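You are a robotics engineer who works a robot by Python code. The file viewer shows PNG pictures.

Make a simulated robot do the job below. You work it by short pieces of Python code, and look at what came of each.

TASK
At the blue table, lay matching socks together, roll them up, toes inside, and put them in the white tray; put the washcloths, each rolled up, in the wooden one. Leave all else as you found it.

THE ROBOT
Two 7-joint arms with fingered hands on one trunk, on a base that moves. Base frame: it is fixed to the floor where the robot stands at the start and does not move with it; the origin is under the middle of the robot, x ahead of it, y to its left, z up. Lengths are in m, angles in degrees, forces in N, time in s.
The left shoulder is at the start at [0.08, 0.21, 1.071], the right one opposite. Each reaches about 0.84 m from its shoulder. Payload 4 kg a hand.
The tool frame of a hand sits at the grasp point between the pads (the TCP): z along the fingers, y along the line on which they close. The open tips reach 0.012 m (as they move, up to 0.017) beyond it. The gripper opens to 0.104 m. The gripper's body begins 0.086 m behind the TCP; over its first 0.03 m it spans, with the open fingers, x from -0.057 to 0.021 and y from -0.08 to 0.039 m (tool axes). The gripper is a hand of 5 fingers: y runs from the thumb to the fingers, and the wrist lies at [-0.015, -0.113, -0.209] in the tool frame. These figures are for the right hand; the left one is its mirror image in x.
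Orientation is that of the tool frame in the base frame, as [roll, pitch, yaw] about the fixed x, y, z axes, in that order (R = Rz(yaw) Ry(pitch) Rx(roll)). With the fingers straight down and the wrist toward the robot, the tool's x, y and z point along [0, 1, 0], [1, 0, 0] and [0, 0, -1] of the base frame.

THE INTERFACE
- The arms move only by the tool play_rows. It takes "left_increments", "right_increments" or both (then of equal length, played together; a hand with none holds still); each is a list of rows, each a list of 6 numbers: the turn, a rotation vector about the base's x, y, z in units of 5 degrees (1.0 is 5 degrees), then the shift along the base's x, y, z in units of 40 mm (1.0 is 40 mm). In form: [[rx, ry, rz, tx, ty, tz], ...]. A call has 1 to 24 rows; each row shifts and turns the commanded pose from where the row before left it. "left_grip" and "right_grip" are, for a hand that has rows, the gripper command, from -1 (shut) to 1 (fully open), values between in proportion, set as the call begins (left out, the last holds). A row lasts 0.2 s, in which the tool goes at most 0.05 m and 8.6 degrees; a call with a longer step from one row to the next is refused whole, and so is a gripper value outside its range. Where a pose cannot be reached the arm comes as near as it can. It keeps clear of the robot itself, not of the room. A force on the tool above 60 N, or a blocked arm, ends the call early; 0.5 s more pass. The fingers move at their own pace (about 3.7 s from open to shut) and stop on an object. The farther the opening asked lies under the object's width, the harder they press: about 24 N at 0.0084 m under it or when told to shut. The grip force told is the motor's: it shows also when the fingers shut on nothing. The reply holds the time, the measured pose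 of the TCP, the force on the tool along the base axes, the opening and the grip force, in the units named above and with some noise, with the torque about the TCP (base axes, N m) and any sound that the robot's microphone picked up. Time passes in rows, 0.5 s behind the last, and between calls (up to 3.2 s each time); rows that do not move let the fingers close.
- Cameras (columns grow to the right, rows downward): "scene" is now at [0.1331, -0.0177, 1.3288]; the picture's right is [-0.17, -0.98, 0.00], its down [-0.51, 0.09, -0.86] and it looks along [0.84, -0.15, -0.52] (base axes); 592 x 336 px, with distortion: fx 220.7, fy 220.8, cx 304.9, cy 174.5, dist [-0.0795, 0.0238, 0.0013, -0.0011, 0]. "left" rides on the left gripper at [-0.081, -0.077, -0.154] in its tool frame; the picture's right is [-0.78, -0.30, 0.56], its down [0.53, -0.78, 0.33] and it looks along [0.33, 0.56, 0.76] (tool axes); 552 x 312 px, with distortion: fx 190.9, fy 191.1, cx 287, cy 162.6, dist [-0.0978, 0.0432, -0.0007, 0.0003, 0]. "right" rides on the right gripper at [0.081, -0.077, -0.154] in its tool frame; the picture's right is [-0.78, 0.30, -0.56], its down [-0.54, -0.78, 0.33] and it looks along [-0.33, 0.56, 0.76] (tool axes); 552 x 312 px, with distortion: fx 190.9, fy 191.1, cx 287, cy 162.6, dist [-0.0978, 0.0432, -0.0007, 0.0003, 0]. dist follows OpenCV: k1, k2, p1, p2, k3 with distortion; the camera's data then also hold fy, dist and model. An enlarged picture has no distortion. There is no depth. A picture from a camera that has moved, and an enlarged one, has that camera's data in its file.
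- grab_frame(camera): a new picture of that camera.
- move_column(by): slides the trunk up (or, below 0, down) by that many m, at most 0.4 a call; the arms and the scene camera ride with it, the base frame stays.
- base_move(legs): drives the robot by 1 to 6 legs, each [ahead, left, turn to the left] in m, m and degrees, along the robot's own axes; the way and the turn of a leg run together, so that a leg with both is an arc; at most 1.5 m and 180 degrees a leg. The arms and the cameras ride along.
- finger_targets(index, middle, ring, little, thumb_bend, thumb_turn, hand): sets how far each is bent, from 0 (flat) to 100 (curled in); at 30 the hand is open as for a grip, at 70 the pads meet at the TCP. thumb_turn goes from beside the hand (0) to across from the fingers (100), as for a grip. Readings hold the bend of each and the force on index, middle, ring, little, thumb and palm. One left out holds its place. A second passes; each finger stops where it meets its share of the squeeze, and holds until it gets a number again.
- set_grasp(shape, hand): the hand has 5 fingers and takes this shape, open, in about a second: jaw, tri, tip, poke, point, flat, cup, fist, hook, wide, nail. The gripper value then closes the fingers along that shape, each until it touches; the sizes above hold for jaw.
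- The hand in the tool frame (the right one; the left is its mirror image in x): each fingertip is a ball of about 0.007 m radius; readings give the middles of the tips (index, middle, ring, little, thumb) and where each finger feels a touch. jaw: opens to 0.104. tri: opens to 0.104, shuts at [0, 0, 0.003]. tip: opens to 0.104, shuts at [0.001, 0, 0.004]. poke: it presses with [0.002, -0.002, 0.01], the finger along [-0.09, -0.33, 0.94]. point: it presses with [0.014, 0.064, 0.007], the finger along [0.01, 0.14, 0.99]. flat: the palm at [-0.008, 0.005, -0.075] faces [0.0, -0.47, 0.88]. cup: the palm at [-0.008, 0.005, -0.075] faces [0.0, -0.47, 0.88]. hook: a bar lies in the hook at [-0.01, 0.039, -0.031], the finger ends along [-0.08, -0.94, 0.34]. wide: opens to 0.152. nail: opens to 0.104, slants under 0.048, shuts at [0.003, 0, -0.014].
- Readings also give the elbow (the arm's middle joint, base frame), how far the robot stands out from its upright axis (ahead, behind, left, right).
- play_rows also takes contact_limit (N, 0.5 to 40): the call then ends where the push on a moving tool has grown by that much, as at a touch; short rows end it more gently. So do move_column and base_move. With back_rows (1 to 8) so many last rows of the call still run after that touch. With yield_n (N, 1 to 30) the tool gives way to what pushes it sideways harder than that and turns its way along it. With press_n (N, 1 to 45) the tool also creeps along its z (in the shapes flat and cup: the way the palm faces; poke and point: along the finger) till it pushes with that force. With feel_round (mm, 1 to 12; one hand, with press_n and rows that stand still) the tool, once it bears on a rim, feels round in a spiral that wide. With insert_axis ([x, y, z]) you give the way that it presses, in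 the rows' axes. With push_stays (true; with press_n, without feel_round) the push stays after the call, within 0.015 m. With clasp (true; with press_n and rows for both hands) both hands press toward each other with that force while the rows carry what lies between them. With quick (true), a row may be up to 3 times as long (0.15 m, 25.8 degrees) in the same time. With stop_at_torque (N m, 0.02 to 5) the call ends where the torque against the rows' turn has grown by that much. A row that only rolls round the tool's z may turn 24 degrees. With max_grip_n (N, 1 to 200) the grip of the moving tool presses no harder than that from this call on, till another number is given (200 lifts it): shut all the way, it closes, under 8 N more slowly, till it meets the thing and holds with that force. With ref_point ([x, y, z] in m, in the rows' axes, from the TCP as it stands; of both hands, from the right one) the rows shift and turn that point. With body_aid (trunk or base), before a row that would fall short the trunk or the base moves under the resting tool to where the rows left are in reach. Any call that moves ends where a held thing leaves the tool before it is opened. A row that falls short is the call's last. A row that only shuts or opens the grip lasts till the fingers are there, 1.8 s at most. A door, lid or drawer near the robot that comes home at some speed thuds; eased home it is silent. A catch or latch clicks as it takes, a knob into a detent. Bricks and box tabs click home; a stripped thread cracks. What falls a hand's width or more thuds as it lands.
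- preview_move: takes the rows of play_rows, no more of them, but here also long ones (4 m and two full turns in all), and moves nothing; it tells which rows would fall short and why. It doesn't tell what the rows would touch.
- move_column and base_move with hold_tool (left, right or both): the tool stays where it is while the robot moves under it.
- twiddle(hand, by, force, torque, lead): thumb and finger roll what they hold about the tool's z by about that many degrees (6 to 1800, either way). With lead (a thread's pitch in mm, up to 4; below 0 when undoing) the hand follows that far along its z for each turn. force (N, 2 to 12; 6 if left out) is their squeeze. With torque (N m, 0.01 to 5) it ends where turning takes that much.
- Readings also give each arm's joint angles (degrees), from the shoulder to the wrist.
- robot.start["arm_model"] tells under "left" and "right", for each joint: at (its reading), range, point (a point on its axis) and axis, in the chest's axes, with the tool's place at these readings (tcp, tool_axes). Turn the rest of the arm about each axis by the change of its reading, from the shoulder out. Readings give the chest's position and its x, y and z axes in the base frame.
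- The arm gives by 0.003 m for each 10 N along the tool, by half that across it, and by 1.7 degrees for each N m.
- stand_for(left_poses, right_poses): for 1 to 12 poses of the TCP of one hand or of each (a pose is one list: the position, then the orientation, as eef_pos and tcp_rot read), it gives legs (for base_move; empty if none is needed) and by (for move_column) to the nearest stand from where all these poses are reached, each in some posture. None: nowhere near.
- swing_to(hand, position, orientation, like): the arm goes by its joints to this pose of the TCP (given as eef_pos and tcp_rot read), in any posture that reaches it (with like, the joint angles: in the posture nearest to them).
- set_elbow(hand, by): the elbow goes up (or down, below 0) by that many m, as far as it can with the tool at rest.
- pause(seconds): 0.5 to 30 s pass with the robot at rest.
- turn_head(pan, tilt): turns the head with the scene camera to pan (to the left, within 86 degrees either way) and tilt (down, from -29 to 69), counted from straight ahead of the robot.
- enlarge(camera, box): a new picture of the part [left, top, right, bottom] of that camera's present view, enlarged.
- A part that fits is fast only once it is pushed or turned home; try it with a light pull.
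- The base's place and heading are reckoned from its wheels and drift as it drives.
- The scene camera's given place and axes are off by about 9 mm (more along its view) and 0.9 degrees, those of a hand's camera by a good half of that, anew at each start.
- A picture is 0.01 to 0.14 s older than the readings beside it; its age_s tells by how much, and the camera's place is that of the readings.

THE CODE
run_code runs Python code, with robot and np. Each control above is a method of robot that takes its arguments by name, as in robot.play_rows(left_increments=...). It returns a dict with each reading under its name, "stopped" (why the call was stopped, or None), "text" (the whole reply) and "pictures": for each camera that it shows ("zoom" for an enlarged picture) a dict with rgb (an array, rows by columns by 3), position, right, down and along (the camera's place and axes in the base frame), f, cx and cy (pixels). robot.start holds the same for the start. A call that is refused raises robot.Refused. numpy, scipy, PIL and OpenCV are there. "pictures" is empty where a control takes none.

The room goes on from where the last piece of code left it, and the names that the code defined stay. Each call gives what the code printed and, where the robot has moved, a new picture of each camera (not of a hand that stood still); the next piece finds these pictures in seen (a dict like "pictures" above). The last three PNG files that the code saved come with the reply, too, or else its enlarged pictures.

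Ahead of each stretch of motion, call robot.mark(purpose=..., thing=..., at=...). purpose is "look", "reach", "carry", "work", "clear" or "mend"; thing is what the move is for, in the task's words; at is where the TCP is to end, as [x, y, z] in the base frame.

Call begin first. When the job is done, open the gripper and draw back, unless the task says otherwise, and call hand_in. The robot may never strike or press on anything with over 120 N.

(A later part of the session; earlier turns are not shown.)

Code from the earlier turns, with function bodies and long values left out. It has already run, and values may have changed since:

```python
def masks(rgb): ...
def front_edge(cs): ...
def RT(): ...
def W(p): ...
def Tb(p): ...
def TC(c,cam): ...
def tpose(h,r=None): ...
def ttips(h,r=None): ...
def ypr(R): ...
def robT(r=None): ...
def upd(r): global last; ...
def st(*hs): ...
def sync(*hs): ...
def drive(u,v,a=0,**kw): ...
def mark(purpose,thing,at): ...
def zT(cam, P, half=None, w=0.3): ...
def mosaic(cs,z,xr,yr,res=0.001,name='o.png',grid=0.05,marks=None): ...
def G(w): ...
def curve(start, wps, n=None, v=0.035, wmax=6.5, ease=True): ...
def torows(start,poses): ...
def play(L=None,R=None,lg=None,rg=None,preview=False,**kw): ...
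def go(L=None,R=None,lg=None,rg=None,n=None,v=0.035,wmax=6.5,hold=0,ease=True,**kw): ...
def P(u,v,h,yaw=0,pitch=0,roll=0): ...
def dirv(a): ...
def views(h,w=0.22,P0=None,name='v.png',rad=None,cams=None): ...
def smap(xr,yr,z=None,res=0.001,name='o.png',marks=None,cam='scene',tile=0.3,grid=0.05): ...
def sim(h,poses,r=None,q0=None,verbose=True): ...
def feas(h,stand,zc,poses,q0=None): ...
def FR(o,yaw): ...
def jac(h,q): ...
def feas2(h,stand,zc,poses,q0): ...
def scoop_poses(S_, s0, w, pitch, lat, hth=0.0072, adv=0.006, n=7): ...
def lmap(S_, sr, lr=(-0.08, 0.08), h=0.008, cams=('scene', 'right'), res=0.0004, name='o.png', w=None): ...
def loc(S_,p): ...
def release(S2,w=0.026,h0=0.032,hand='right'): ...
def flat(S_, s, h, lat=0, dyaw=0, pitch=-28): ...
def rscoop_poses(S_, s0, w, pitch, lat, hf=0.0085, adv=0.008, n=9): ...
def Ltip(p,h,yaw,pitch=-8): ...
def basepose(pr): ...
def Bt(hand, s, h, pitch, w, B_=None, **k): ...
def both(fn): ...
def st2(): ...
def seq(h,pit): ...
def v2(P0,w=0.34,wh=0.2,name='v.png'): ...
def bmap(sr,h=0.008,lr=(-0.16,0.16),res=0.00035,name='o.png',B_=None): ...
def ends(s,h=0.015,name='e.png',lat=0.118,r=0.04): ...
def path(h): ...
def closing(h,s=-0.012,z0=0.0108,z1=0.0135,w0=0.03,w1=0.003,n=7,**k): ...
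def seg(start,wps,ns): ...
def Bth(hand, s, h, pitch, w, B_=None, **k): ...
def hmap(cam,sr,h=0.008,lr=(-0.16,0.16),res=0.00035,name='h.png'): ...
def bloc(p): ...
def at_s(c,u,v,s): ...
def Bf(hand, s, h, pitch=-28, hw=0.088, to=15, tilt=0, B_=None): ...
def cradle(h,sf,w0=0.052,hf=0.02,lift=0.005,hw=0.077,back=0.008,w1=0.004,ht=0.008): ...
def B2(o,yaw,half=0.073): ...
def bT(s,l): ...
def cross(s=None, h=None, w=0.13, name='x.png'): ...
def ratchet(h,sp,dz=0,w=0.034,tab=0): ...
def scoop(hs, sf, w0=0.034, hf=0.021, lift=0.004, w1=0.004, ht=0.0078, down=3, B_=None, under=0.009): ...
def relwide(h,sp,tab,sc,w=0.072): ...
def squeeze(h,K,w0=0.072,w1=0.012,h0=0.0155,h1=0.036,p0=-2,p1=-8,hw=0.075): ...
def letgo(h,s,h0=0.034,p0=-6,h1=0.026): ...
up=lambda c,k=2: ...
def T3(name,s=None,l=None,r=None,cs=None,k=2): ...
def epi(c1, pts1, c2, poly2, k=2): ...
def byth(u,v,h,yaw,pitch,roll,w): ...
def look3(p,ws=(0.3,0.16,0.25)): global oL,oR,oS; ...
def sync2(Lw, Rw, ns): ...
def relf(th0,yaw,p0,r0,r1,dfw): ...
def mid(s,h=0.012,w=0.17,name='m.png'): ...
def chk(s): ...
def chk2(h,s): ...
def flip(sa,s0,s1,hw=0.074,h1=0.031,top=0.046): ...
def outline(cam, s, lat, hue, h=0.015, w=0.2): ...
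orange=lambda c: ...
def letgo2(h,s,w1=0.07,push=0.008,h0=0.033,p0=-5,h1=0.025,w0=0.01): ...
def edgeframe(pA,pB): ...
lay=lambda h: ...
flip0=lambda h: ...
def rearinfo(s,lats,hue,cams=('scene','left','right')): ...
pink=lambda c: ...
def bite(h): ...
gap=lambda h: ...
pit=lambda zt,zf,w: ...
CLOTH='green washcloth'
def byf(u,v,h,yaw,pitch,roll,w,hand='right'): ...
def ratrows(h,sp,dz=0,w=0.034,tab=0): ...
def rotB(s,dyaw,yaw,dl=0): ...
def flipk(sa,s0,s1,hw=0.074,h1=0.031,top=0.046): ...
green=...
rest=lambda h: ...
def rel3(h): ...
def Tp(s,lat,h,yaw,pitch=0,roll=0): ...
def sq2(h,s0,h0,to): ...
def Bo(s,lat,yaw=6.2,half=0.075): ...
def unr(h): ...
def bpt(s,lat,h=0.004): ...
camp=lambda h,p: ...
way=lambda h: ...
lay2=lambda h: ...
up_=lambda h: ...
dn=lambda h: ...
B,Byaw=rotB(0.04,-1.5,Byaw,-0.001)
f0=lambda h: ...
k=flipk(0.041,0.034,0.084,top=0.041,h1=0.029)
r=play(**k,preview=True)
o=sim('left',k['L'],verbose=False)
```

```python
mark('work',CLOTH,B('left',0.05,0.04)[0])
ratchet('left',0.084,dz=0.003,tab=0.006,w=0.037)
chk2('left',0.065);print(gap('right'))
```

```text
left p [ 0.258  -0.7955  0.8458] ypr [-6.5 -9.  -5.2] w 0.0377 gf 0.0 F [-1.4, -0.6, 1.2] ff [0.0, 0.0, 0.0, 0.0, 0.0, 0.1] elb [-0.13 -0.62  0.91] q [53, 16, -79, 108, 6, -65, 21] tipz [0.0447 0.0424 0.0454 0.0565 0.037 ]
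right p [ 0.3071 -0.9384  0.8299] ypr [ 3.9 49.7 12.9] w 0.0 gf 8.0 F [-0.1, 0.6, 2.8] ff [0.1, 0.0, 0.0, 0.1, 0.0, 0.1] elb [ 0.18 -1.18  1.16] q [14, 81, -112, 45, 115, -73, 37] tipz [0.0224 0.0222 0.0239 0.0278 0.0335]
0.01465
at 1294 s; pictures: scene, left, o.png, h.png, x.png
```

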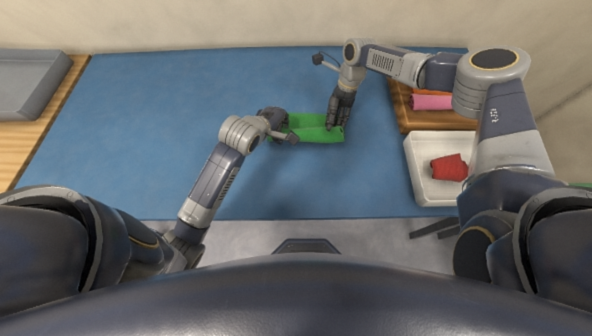

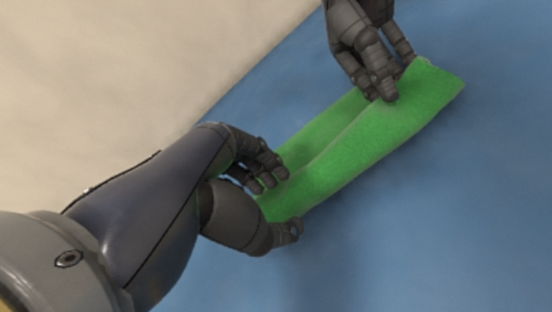

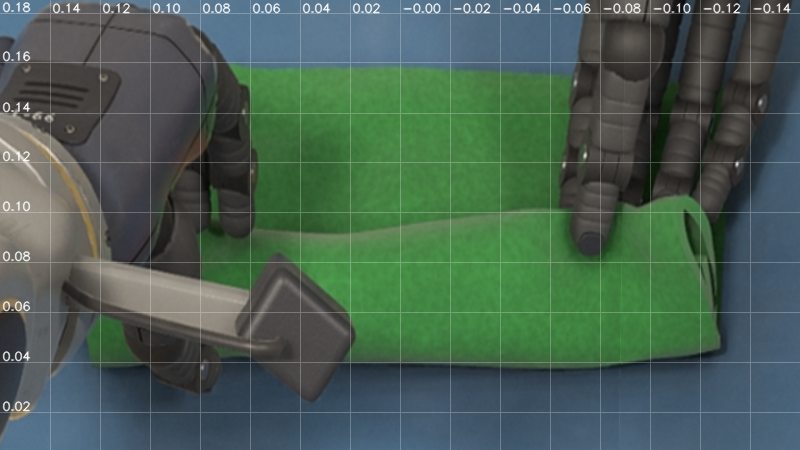

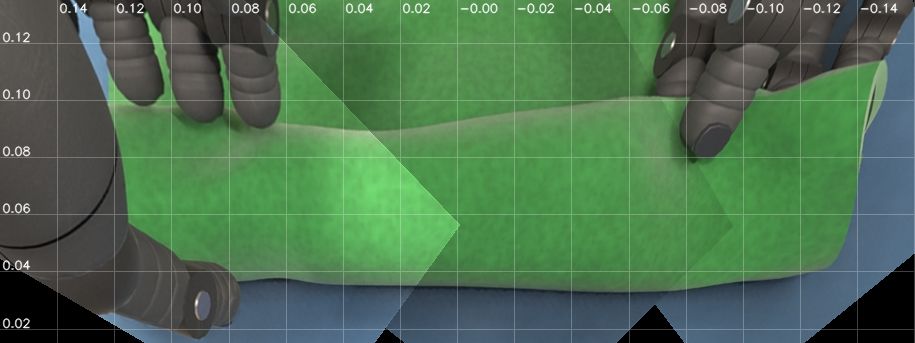

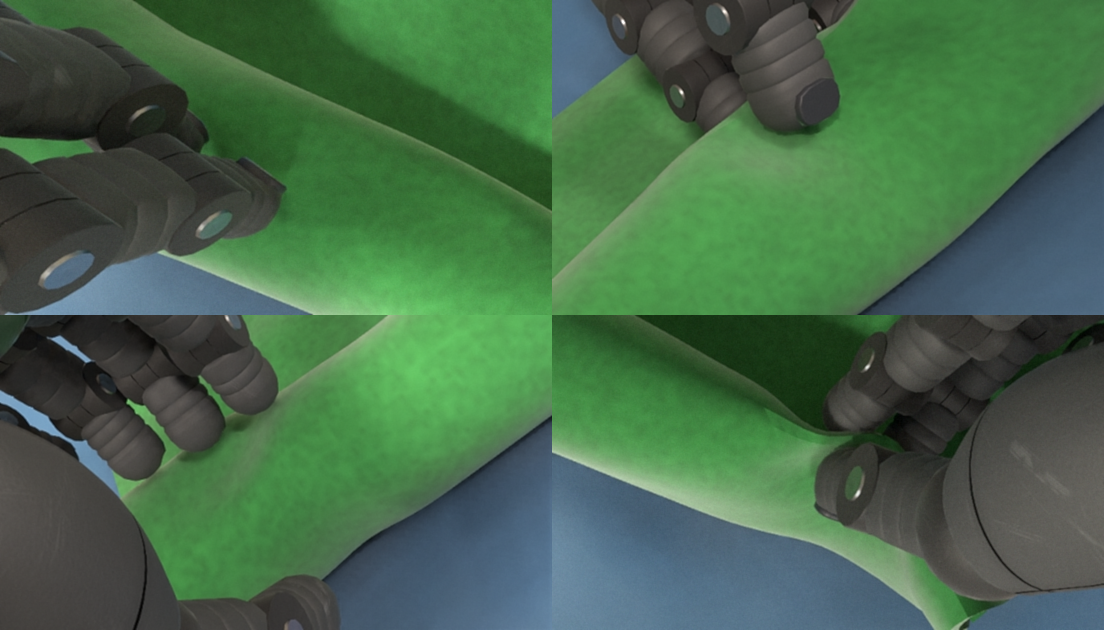

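```python
scoop(['left'],{'left':0.0745},w0=0.037,hf=0.0145,lift=0.005,under=0.0065,ht=0.0074)
st('left');g=gap('left');print(g);cross(0.062,0.018,w=0.14,name='x0.png')
if g>0.0165:
    mark('work',CLOTH,B('right',0.05,0.04)[0])
    ratchet('right',0.083,dz=0.003,tab=0.006,w=0.037)
    st2();hmap('right',(0.0,0.13),0.012);cross(0.062,0.018,w=0.14)
```

```text
left p [ 0.2751 -0.7933  0.8232] ypr [ -7.1 -19.9  -3.2] w 0.0 gf 3.4 F [0.6, -0.7, 0.9] ff [0.1, 0.0, 0.0, 0.0, 0.0, 0.0] elb [-0.17 -0.64  0.91] q [82, 11, -106, 104, -2, -45, 19] tipz [0.0196 0.0176 0.019  0.0304 0.0116]
0.0239
left p [ 0.2747 -0.7937  0.8231] ypr [ -7.1 -19.8  -3.2] w 0.0 gf 8.1 F [0.5, -0.5, 0.9] ff [0.0, 0.0, 0.0, 0.0, 0.0, 0.0] elb [-0.17 -0.64  0.91] q [81, 11, -106, 104, -2, -45, 19] tipz [0.0177 0.017  0.0189 0.0303 0.0117]
right p [ 0.2646 -0.9403  0.8445] ypr [13.5 -9.1  5.9] w 0.0382 gf 0.1 F [0.4, 0.8, -0.2] ff [0.0, 0.0, 0.0, 0.1, 0.1, 0.1] elb [ 0.14 -1.27  1.18] q [33, 84, -126, 109, 14, -55, 109] tipz [0.0438 0.0417 0.0437 0.0536 0.0352]
at 1299 s; pictures: scene, right, left, x0.png, h.png, x.png
```

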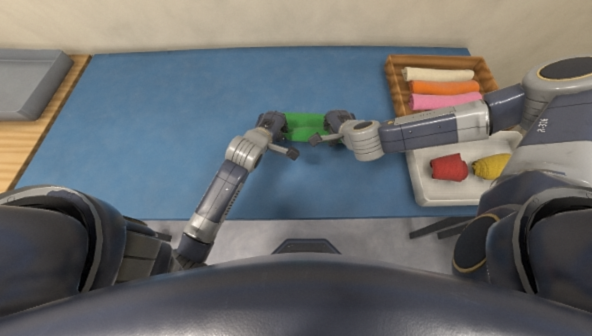

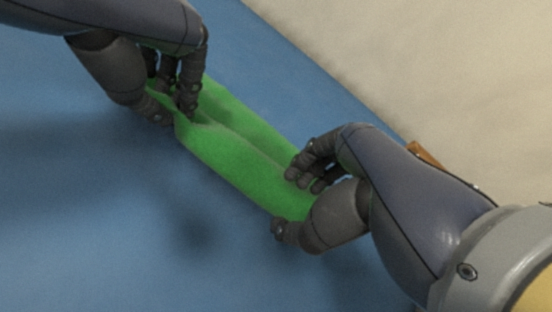

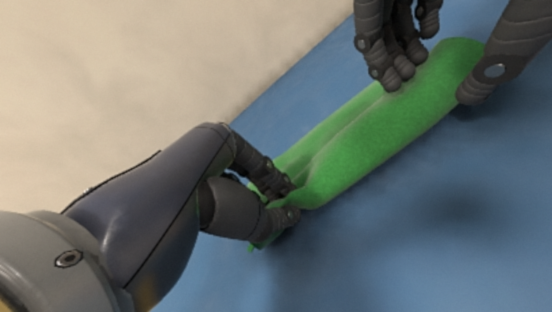

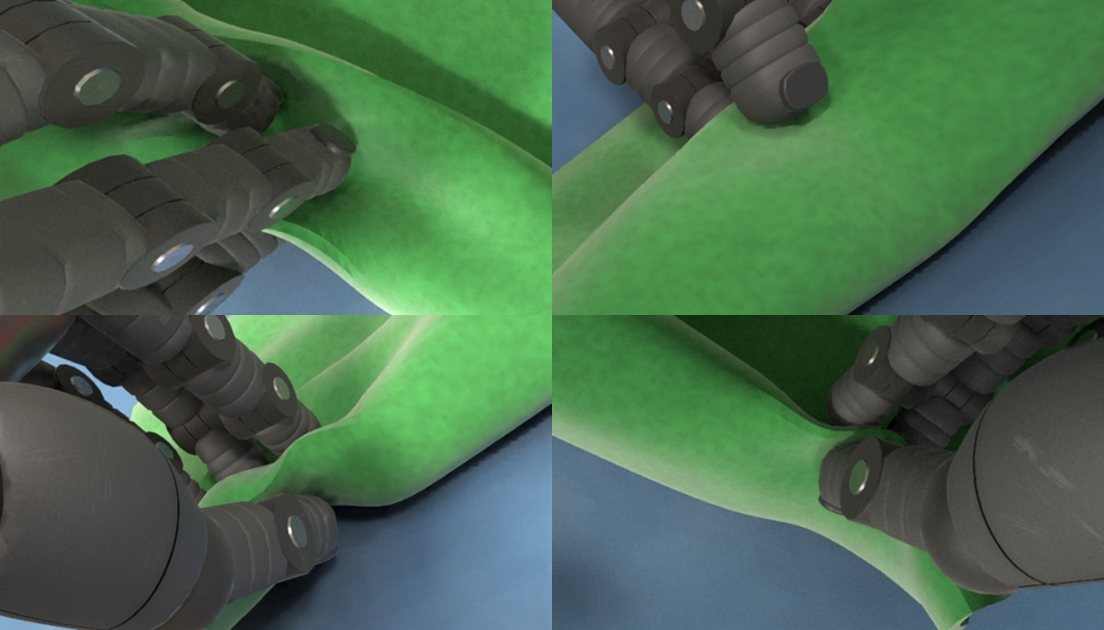

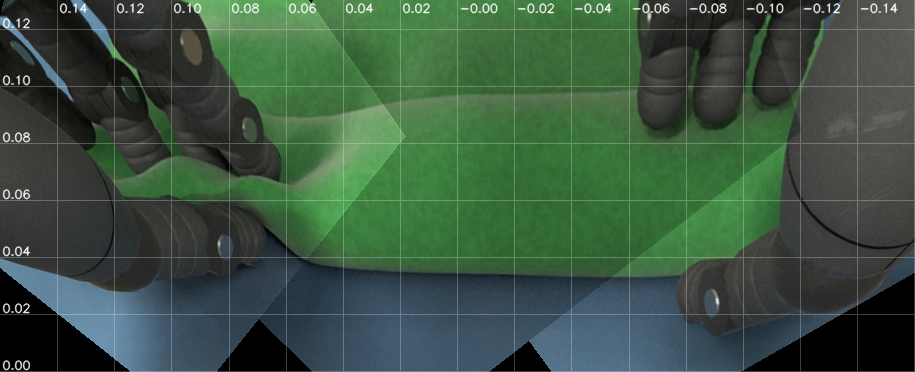

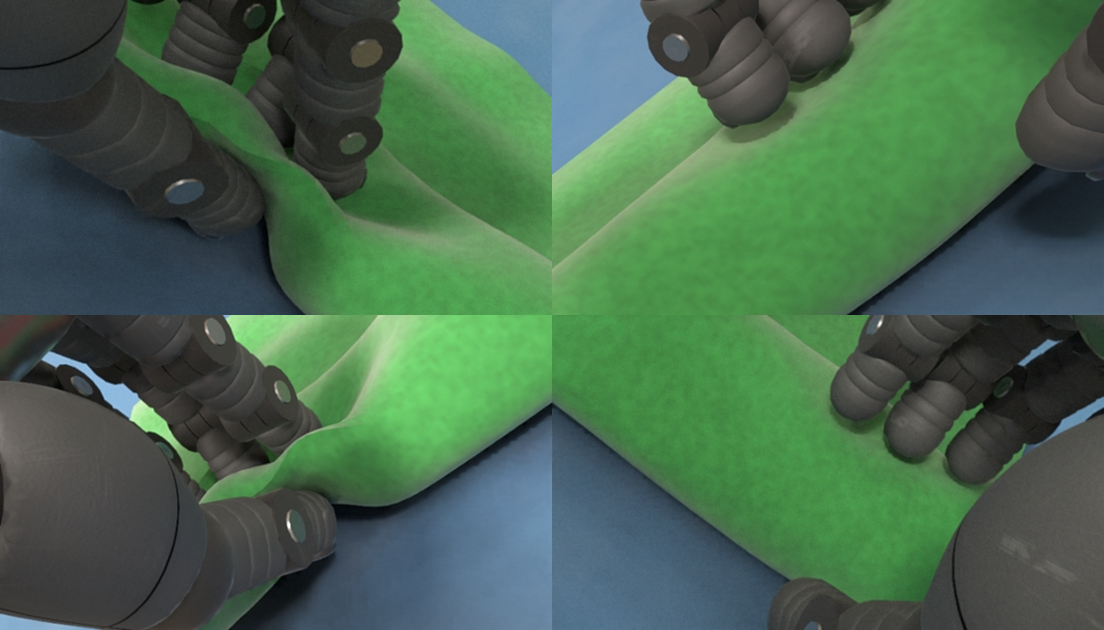

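```python
scoop(['right'],{'right':0.0725},w0=0.037,hf=0.0145,lift=0.005,under=0.0065,ht=0.0081)
st2();g=gap('right');print(gap('left'),g);cross(0.06,0.018,w=0.14,name='x0.png')
k=flipk(0.06,0.047,0.095,top=0.041,h1=0.029);r=play(**k,preview=True)
if g>0.0168 and 'every row is in reach' in r['text']:
    flip(0.06,0.047,0.095,top=0.041,h1=0.029)
    print(gap('left'),gap('right'));st2()
    bmap((0.0,0.2),0.008,(-0.17,0.17),res=0.0005);ends(0.075,0.015,lat=0.125)
    ims=[]
    for cam_ in ('left',):
        hmap(cam_,(0.03,0.17),0.004,name='h.png')
```

```text
left p [ 0.2748 -0.7941  0.823 ] ypr [ -7.1 -19.8  -3.2] w 0.0 gf 8.1 F [0.7, -0.8, 1.1] ff [0.0, 0.0, 0.1, 0.0, 0.0, 0.0] elb [-0.17 -0.64  0.91] q [81, 11, -106, 104, -2, -45, 19] tipz [0.0176 0.0169 0.0188 0.0302 0.0116]
right p [ 0.2817 -0.9382  0.8228] ypr [ 14.4 -19.9   3.5] w 0.0 gf 1.6 F [0.4, 1.1, 4.0] ff [0.1, 0.0, 0.1, 0.0, 0.0, 0.0] elb [ 0.14 -1.27  1.13] q [33, 74, -130, 104, -7, -61, 115] tipz [0.0188 0.0166 0.0191 0.0308 0.0102]
0.0218 0.02215
every row is in reach
left fingertips at the last pose, as now bent (base frame): [[1.03, -0.798, 0.826], [1.024, -0.782, 0.823], [1.017, -0.765, 0.827], [1.021, -0.747, 0.832], [1.015, -0.795, 0.842]]
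right fingertips at the last pose, as now bent (base frame): [[1.058, -0.928, 0.823], [1.059, -0.945, 0.821], [1.06, -0.963, 0.825], [1.07, -0.977, 0.831], [1.047, -0.936, 0.838]]
0.02045 0.01935
left p [ 0.3086 -0.7911  0.8316] ypr [  3.9  49.5 -12.5] w 0.0 gf 7.9 F [-0.6, -0.8, 0.5] ff [0.0, 0.0, 0.1, 0.0, 0.1, 0.0] elb [ 0.09 -0.63  1.05] q [6, 62, -50, 37, 56, -95, 29] tipz [0.0256 0.0216 0.0254 0.0299 0.0386]
right p [ 0.3172 -0.9371  0.83  ] ypr [ 3.7 49.8 12.8] w 0.0 gf 7.8 F [-0.7, -0.3, 0.7] ff [0.1, 0.1, 0.0, 0.1, 0.0, 0.1] elb [ 0.18 -1.17  1.16] q [12, 80, -110, 41, 114, -75, 35] tipz [0.0231 0.0206 0.0236 0.0297 0.0368]
at 1307 s; pictures: scene, right, left, o.png, e.png, h.png
```

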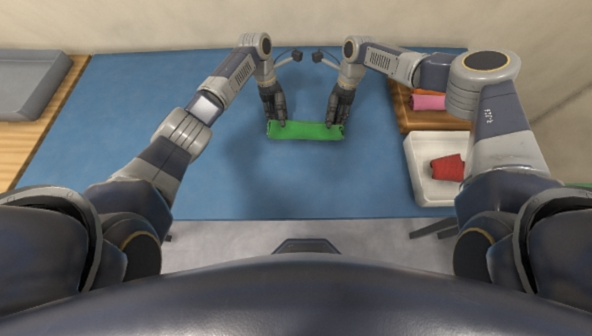

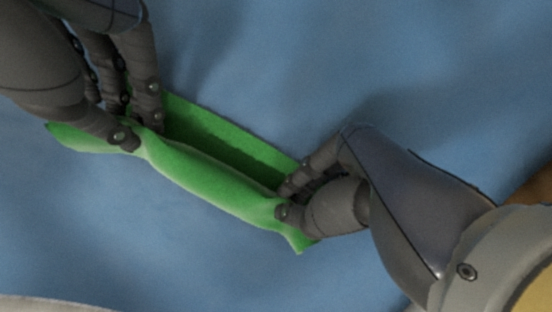

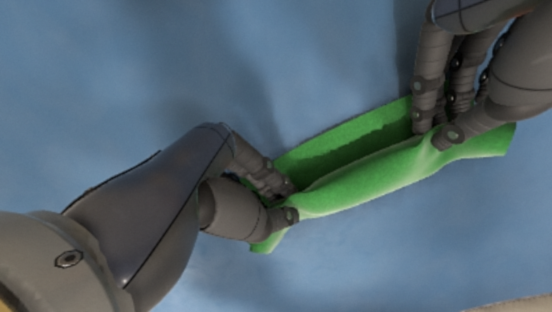

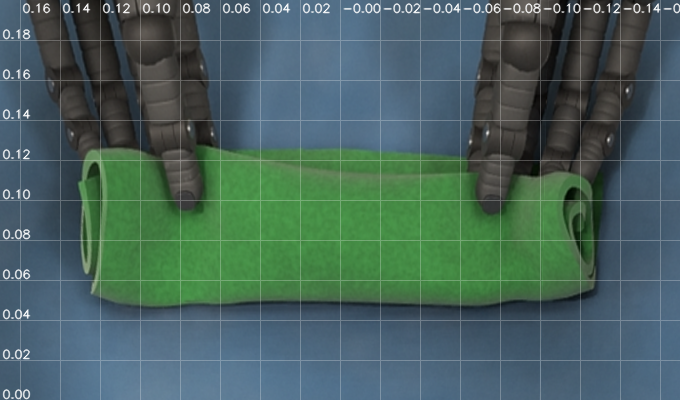

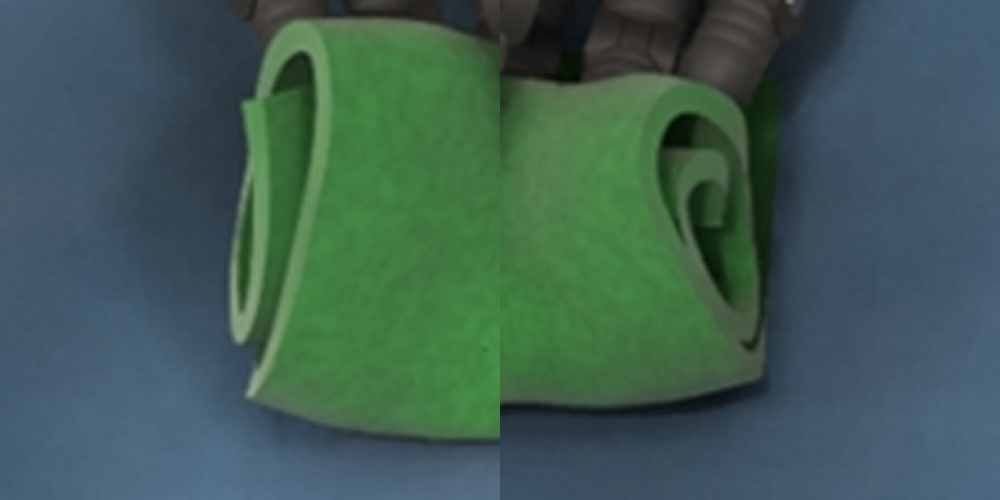

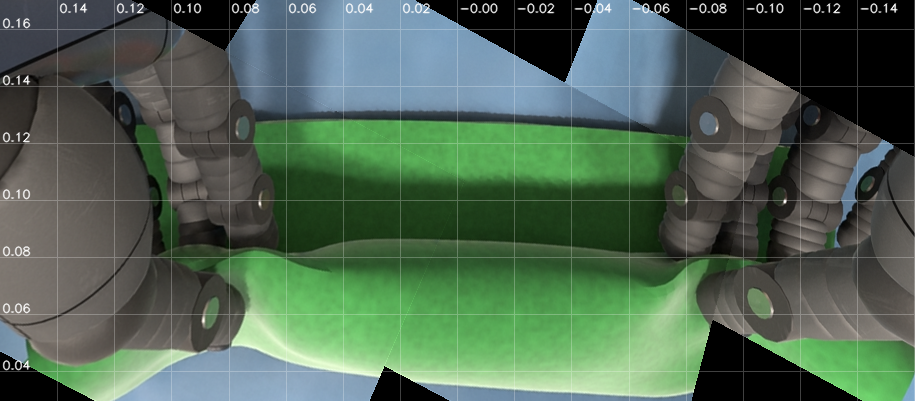

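```python
mark('work',CLOTH,B('left',0.06,0.04)[0])
ratchet('left',0.095,dz=0.004,tab=0.009,w=0.037)
chk2('left',0.075);print(gap('right'))
```

```text
left p [ 0.2689 -0.7947  0.8464] ypr [-6.5 -9.2 -5.3] w 0.0377 gf 0.1 F [-0.2, -1.2, 0.4] ff [0.1, 0.0, 0.0, 0.1, 0.1, 0.0] elb [-0.11 -0.6   0.92] q [52, 22, -80, 106, 8, -64, 26] tipz [0.0455 0.0438 0.0461 0.0567 0.0373]
right p [ 0.3178 -0.9373  0.8296] ypr [ 3.6 49.8 12.8] w 0.0 gf 8.0 F [-0.3, 0.3, 1.3] ff [0.1, 0.0, 0.0, 0.1, 0.0, 0.1] elb [ 0.18 -1.17  1.16] q [12, 80, -110, 40, 114, -75, 35] tipz [0.0227 0.0202 0.0232 0.0293 0.0364]
0.01935
at 1309 s; pictures: scene, left, o.png, h.png, x.png
```

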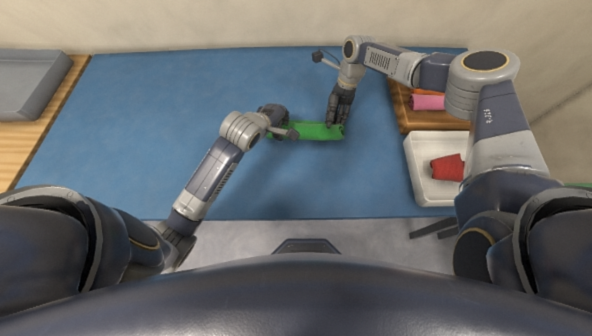

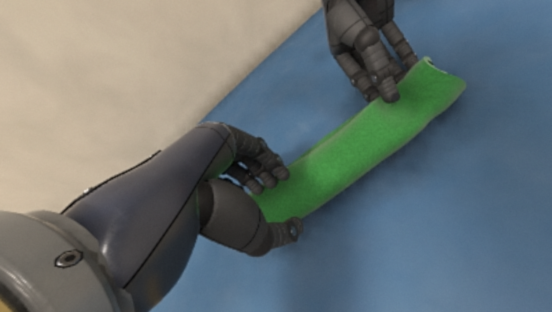

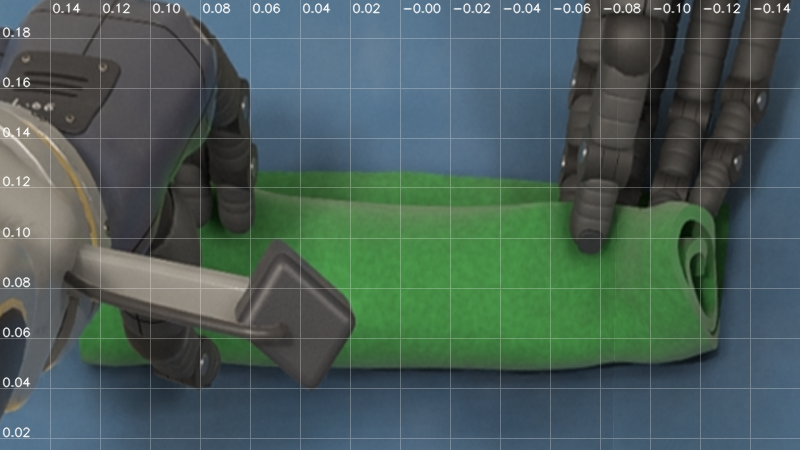

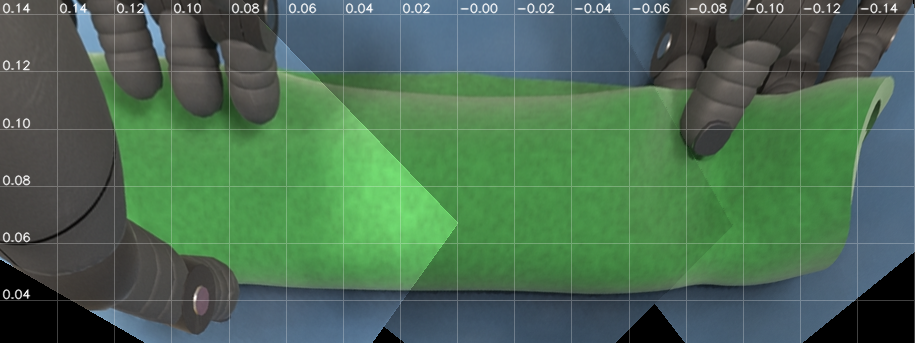

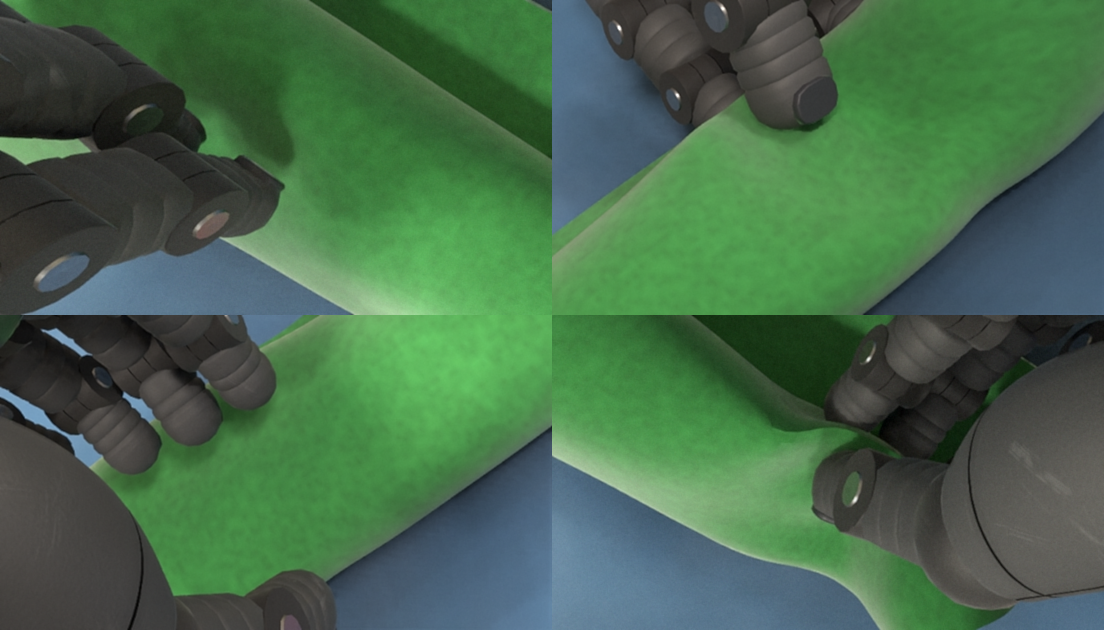

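```python
scoop(['left'],{'left':0.0835},w0=0.037,hf=0.0165,lift=0.004,under=0.007,ht=0.0074)
st('left');g=gap('left');print(g);cross(0.072,0.018,w=0.14,name='x0.png')
if g>0.0165:
    mark('work',CLOTH,B('right',0.06,0.04)[0])
    ratchet('right',0.094,dz=0.004,tab=0.008,w=0.037)
    st2();hmap('right',(0.01,0.14),0.012);cross(0.072,0.018,w=0.14)
```

```text
left p [ 0.2845 -0.7932  0.8242] ypr [ -6.9 -21.5  -3. ] w 0.0 gf 6.0 F [-0.5, -2.4, 1.6] ff [0.1, 0.0, 0.1, 0.0, 0.0, 0.0] elb [-0.17 -0.64  0.91] q [77, 11, -102, 102, -4, -42, 21] tipz [0.0197 0.0179 0.0206 0.0317 0.012 ]
0.02155
left p [ 0.2838 -0.793   0.8239] ypr [ -6.9 -21.4  -2.9] w 0.0 gf 8.0 F [-1.4, -2.0, 1.6] ff [0.1, 0.0, 0.0, 0.0, 0.0, 0.0] elb [-0.17 -0.64  0.91] q [77, 11, -102, 102, -4, -43, 21] tipz [0.0194 0.0188 0.0203 0.0307 0.0131]
right p [ 0.2764 -0.9393  0.8448] ypr [13.7 -8.9  5.7] w 0.0377 gf 0.0 F [-0.5, -0.2, 0.7] ff [0.1, 0.0, 0.0, 0.0, 0.0, 0.1] elb [ 0.15 -1.26  1.19] q [31, 86, -126, 107, 16, -52, 110] tipz [0.0433 0.0407 0.0447 0.0545 0.0356]
at 1314 s; pictures: scene, right, left, x0.png, h.png, x.png
```

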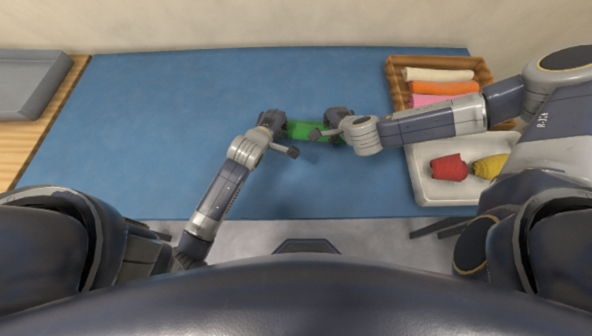

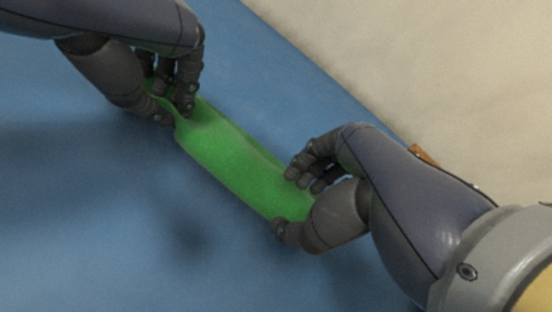

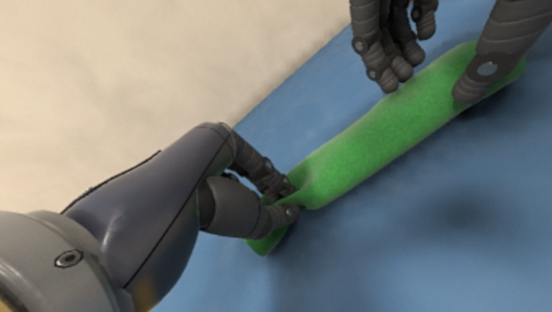

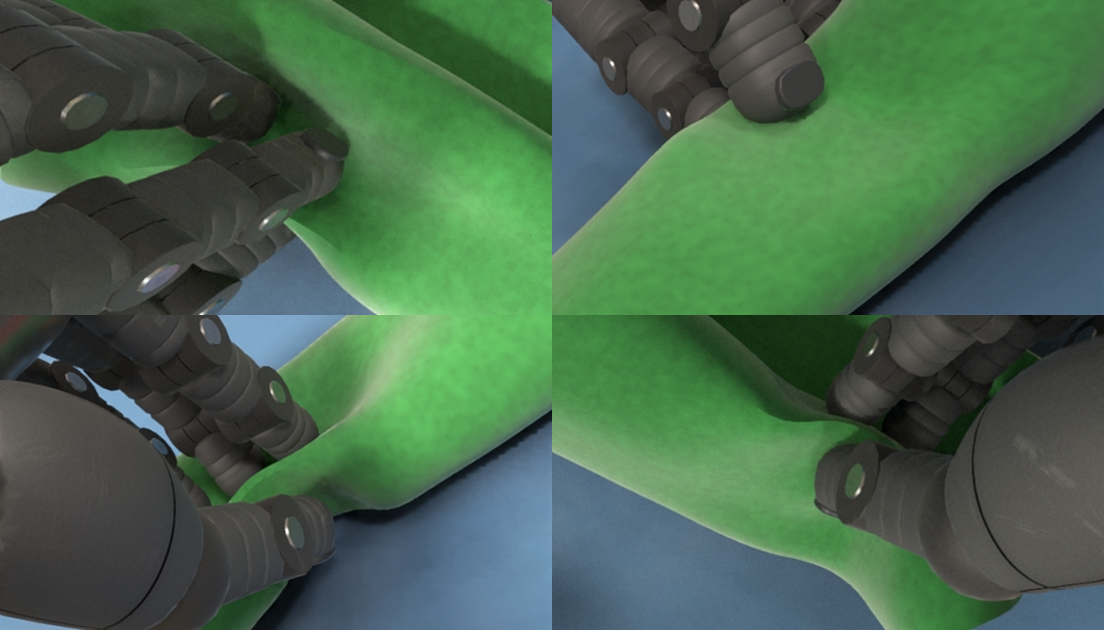

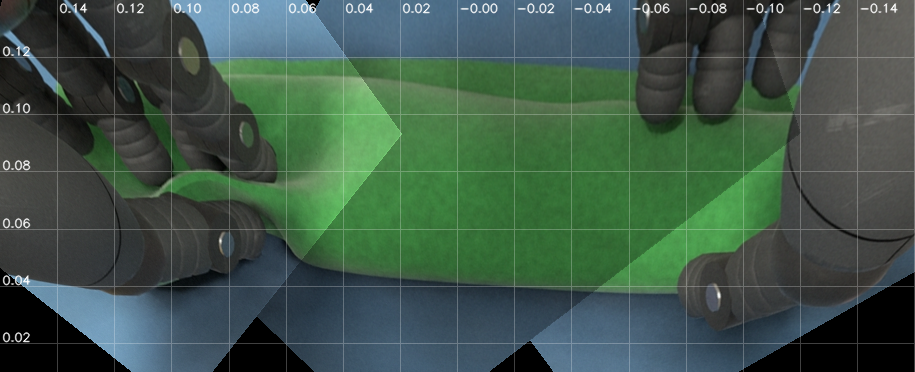

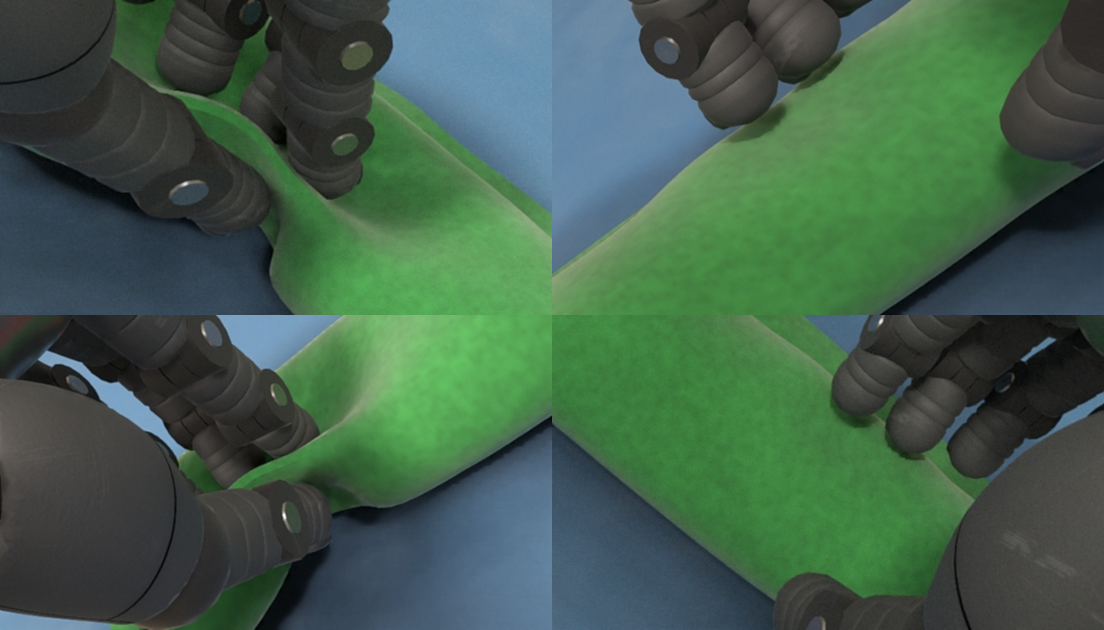

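```python
scoop(['right'],{'right':0.0775},w0=0.037,hf=0.0165,lift=0.004,under=0.007,ht=0.0081)
st2();g=gap('right');print(gap('left'),g)
k=flipk(0.066,0.054,0.103,top=0.043,h1=0.031);r=play(**k,preview=True)
if g>0.0168 and 'every row is in reach' in r['text']:
    flip(0.066,0.054,0.103,top=0.043,h1=0.031)
    print(gap('left'),gap('right'));st2()
    bmap((0.0,0.2),0.008,(-0.17,0.17),res=0.0005);ends(0.08,0.015,lat=0.125)
    hmap('left',(0.02,0.16),0.004,name='h.png')
else: cross(0.065,0.018,w=0.14)
```

```text
left p [ 0.2836 -0.793   0.824 ] ypr [ -6.9 -21.4  -3. ] w 0.0 gf 8.0 F [-0.8, -2.1, 1.5] ff [0.1, 0.1, 0.0, 0.0, 0.0, 0.0] elb [-0.17 -0.64  0.91] q [77, 11, -102, 102, -4, -43, 21] tipz [0.0195 0.0189 0.0204 0.0307 0.0132]
right p [ 0.286  -0.9376  0.8238] ypr [ 14.5 -21.4   3.3] w 0.0006 gf 4.2 F [-0.3, 2.0, 3.4] ff [0.0, 0.1, 0.0, 0.0, 0.1, 0.0] elb [ 0.14 -1.26  1.14] q [32, 75, -131, 104, -9, -61, 118] tipz [0.0194 0.0182 0.0202 0.0307 0.0118]
0.0194 0.023149999999999997
every row is in reach
left fingertips at the last pose, as now bent (base frame): [[1.038, -0.795, 0.828], [1.032, -0.779, 0.825], [1.025, -0.763, 0.829], [1.029, -0.745, 0.835], [1.025, -0.793, 0.842]]
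right fingertips at the last pose, as now bent (base frame): [[1.066, -0.926, 0.825], [1.066, -0.944, 0.824], [1.068, -0.961, 0.827], [1.079, -0.976, 0.832], [1.052, -0.935, 0.844]]
0.0183 0.0204
left p [ 0.3169 -0.7899  0.8341] ypr [  3.7  49.8 -12.5] w 0.0 gf 7.6 F [-0.9, -0.4, -0.2] ff [0.0, 0.0, 0.1, 0.0, 0.0, 0.0] elb [ 0.1  -0.64  1.05] q [5, 63, -48, 33, 55, -95, 27] tipz [0.028  0.0233 0.0288 0.0325 0.0395]
right p [ 0.326  -0.9368  0.8318] ypr [ 4. 50. 13.] w 0.0 gf 8.0 F [-0.6, -0.7, 1.2] ff [0.0, 0.0, 0.0, 0.0, 0.0, 0.0] elb [ 0.18 -1.16  1.16] q [10, 81, -112, 37, 117, -76, 33] tipz [0.026  0.023  0.0255 0.0291 0.0405]
at 1321 s; pictures: scene, right, left, o.png, e.png, h.png
```

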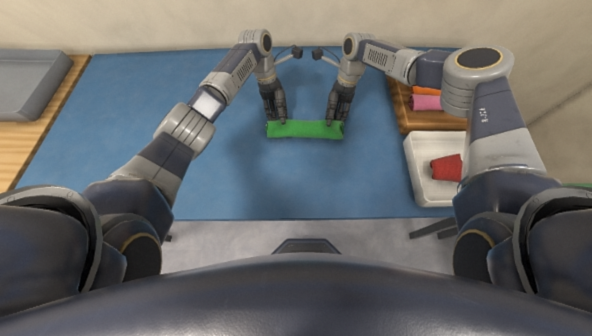

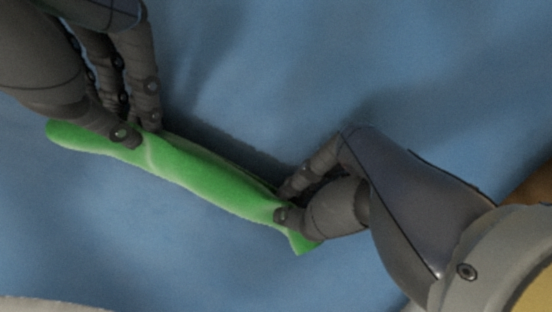

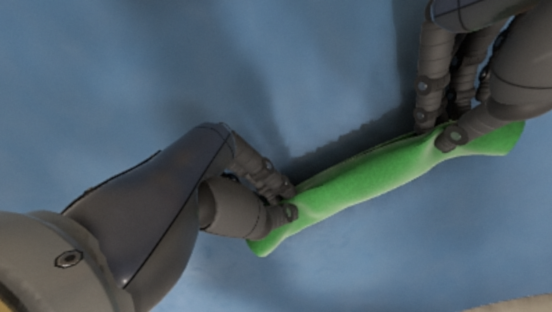

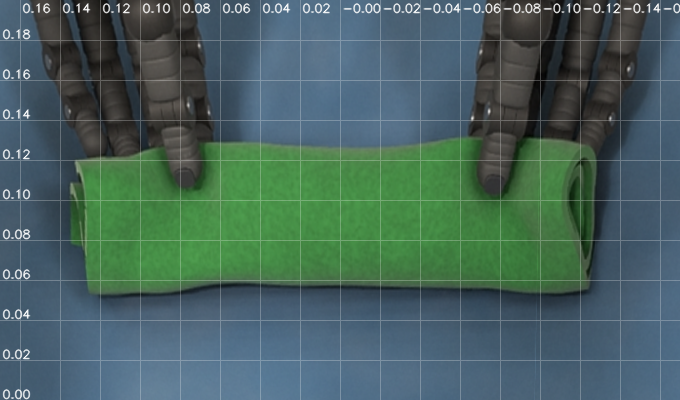

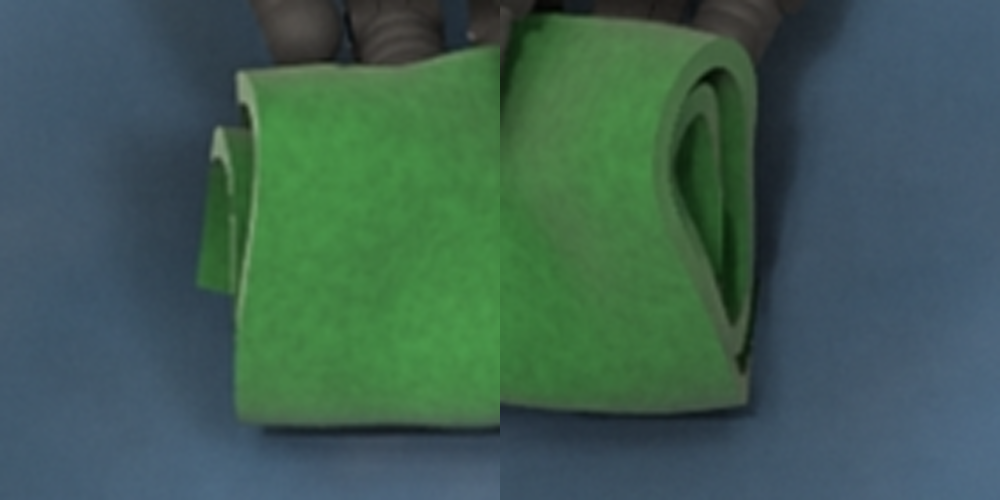

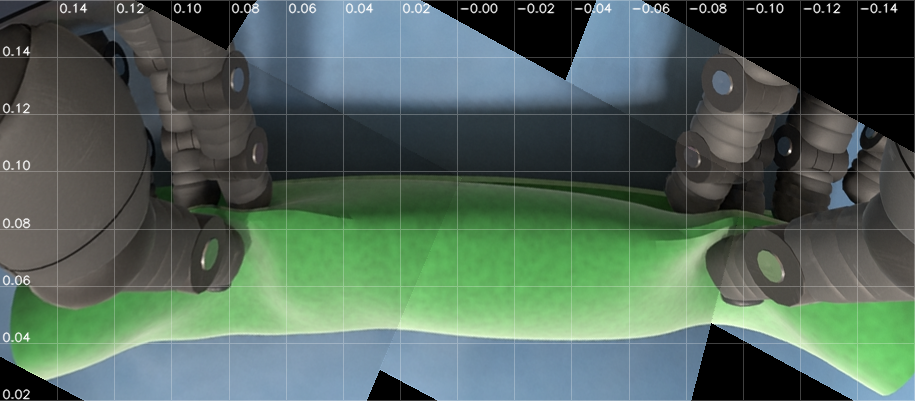

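```python
mark('reach','green washcloth roll',B('right',0.085,0.047)[0])
play(L=relwide('left',0.103,0.011,0.085,0.078),R=relwide('right',0.103,0.011,0.085,0.078),lg=G(0.078),rg=G(0.078))
st2();bmap((0.01,0.17),0.008,(-0.16,0.16),res=0.0004);cross(0.085,0.018,w=0.17)
for lat in (0.035,-0.035):
    for cm in ('left','right'):
        print(lat,cm,[(round(float((x-a)/(b-h)),2),round(float(x),4),ok) for a,b,x,h,ok in outline(cm,0.085,lat,green)])
hmap('right',(0.02,0.16),0.015)
```

```text
left p [ 0.2979 -0.7923  0.8493] ypr [-6.3 -3.9 -6.5] w 0.0792 gf 0.1 F [1.2, -1.5, 1.1] ff [0.0, 0.0, 0.0, 0.0, 0.1, 0.1] elb [-0.06 -0.58  0.94] q [39, 32, -70, 98, 18, -68, 29] tipz [0.0467 0.0455 0.047  0.0592 0.0411]
right p [ 0.3076 -0.9375  0.8483] ypr [13.6 -4.1  6.7] w 0.0766 gf 0.1 F [-0.5, 0.5, 0.8] ff [0.0, 0.0, 0.0, 0.0, 0.0, 0.1] elb [ 0.15 -1.26  1.2 ] q [30, 88, -123, 99, 31, -44, 99] tipz [0.0463 0.044  0.0466 0.0579 0.0397]
0.035 left [(0.36, 0.0549, True), (0.7, 0.1176, True)]
0.035 right [(0.37, 0.0549, True), (0.71, 0.1176, True)]
-0.035 left [(0.35, 0.0525, True), (0.69, 0.1149, True)]
-0.035 right [(0.36, 0.0522, True), (0.7, 0.1158, True)]
at 1324 s; pictures: scene, right, left, o.png, x.png, h.png
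```

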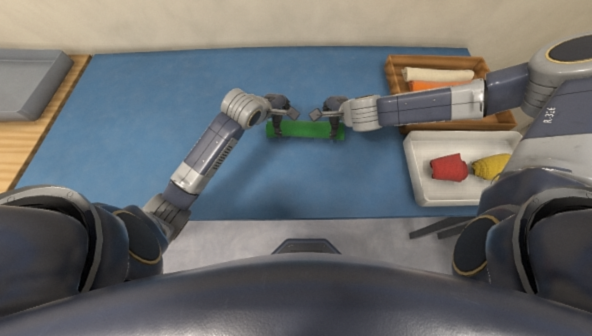

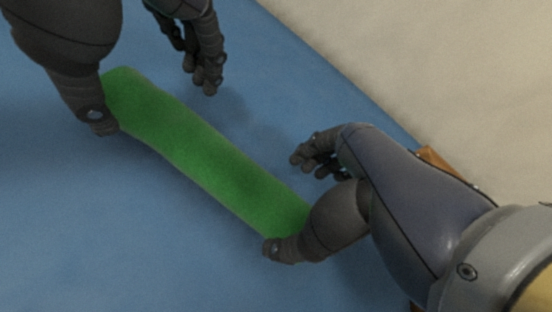

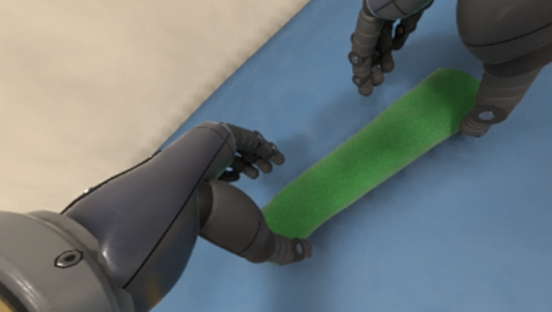

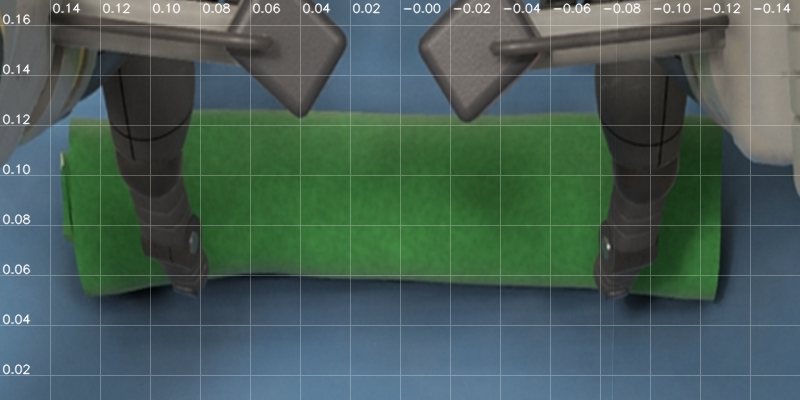

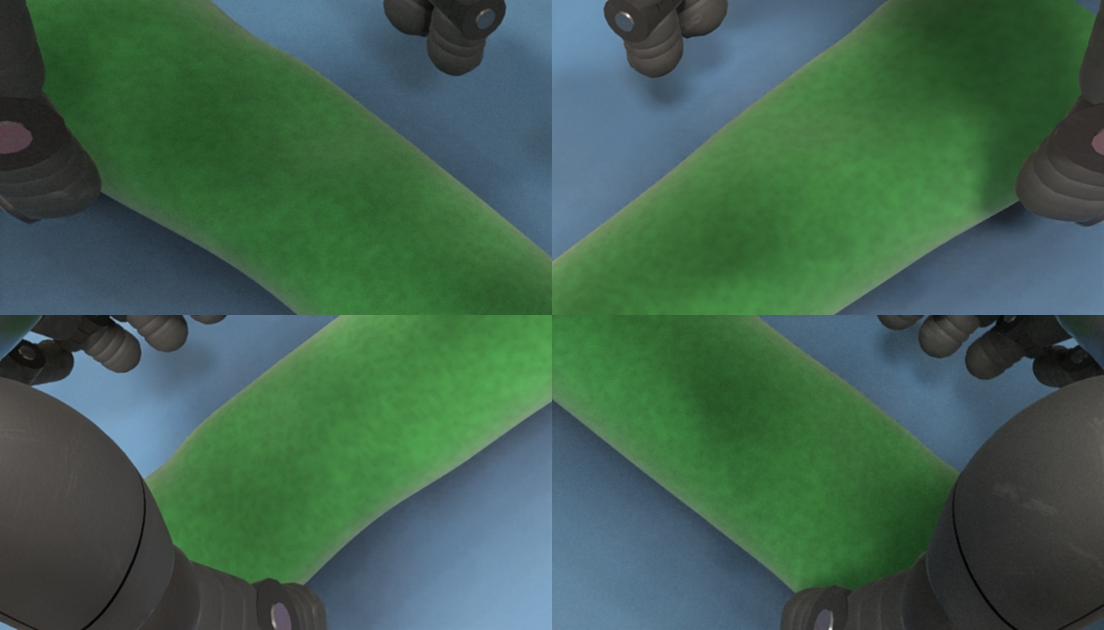

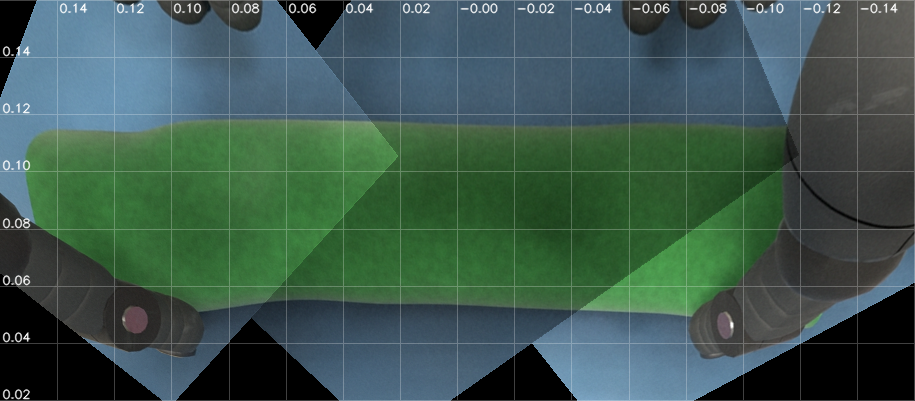

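```python
o=(B('left',0.0815,0)[0]+B('right',0.0815,0)[0])/2+0.001*dirv(Byaw+90)
K=B2((o[0],o[1]),Byaw-0.7,half=0.075)
mark('reach','green washcloth roll',K('right',0,0.0145)[0])
go(**both(lambda h:[K(h,0,0.0145,-2)]),n=4)
mark('carry','green washcloth roll',K('right',0.04,0.16)[0])
k=both(lambda h:squeeze(h,K,w0=0.078,w1=0.011,h0=0.0145,h1=0.031))
play(**k,lg=G(0.011),rg=G(0.011),max_grip_n=8)
st2();print(gap('left'),gap('right'));cross(w=0.17)
Bk=B;B=K;bmap((-0.07,0.1),0.012,(-0.18,0.18),res=0.0005);B=Bk
```

```text
left p [ 0.2955 -0.7894  0.8337] ypr [-6.7 -7.8 -5.7] w 0.0069 gf 1.0 F [0.9, -1.8, -0.1] ff [0.1, 0.0, 0.1, 0.1, 0.0, 0.1] elb [-0.09 -0.59  0.93] q [44, 26, -73, 99, 13, -62, 25] tipz [0.0288 0.0273 0.0289 0.0398 0.0252]
right p [ 0.3026 -0.9385  0.8323] ypr [13.1 -8.   5.8] w 0.0069 gf 1.0 F [-1.5, 1.4, 0.9] ff [0.1, 0.1, 0.1, 0.1, 0.1, 0.0] elb [ 0.15 -1.26  1.17] q [32, 83, -124, 100, 19, -49, 104] tipz [0.0269 0.0262 0.0273 0.0378 0.0245]
0.02775 0.027249999999999996
at 1330 s; pictures: scene, right, left, x.png, o.png
```

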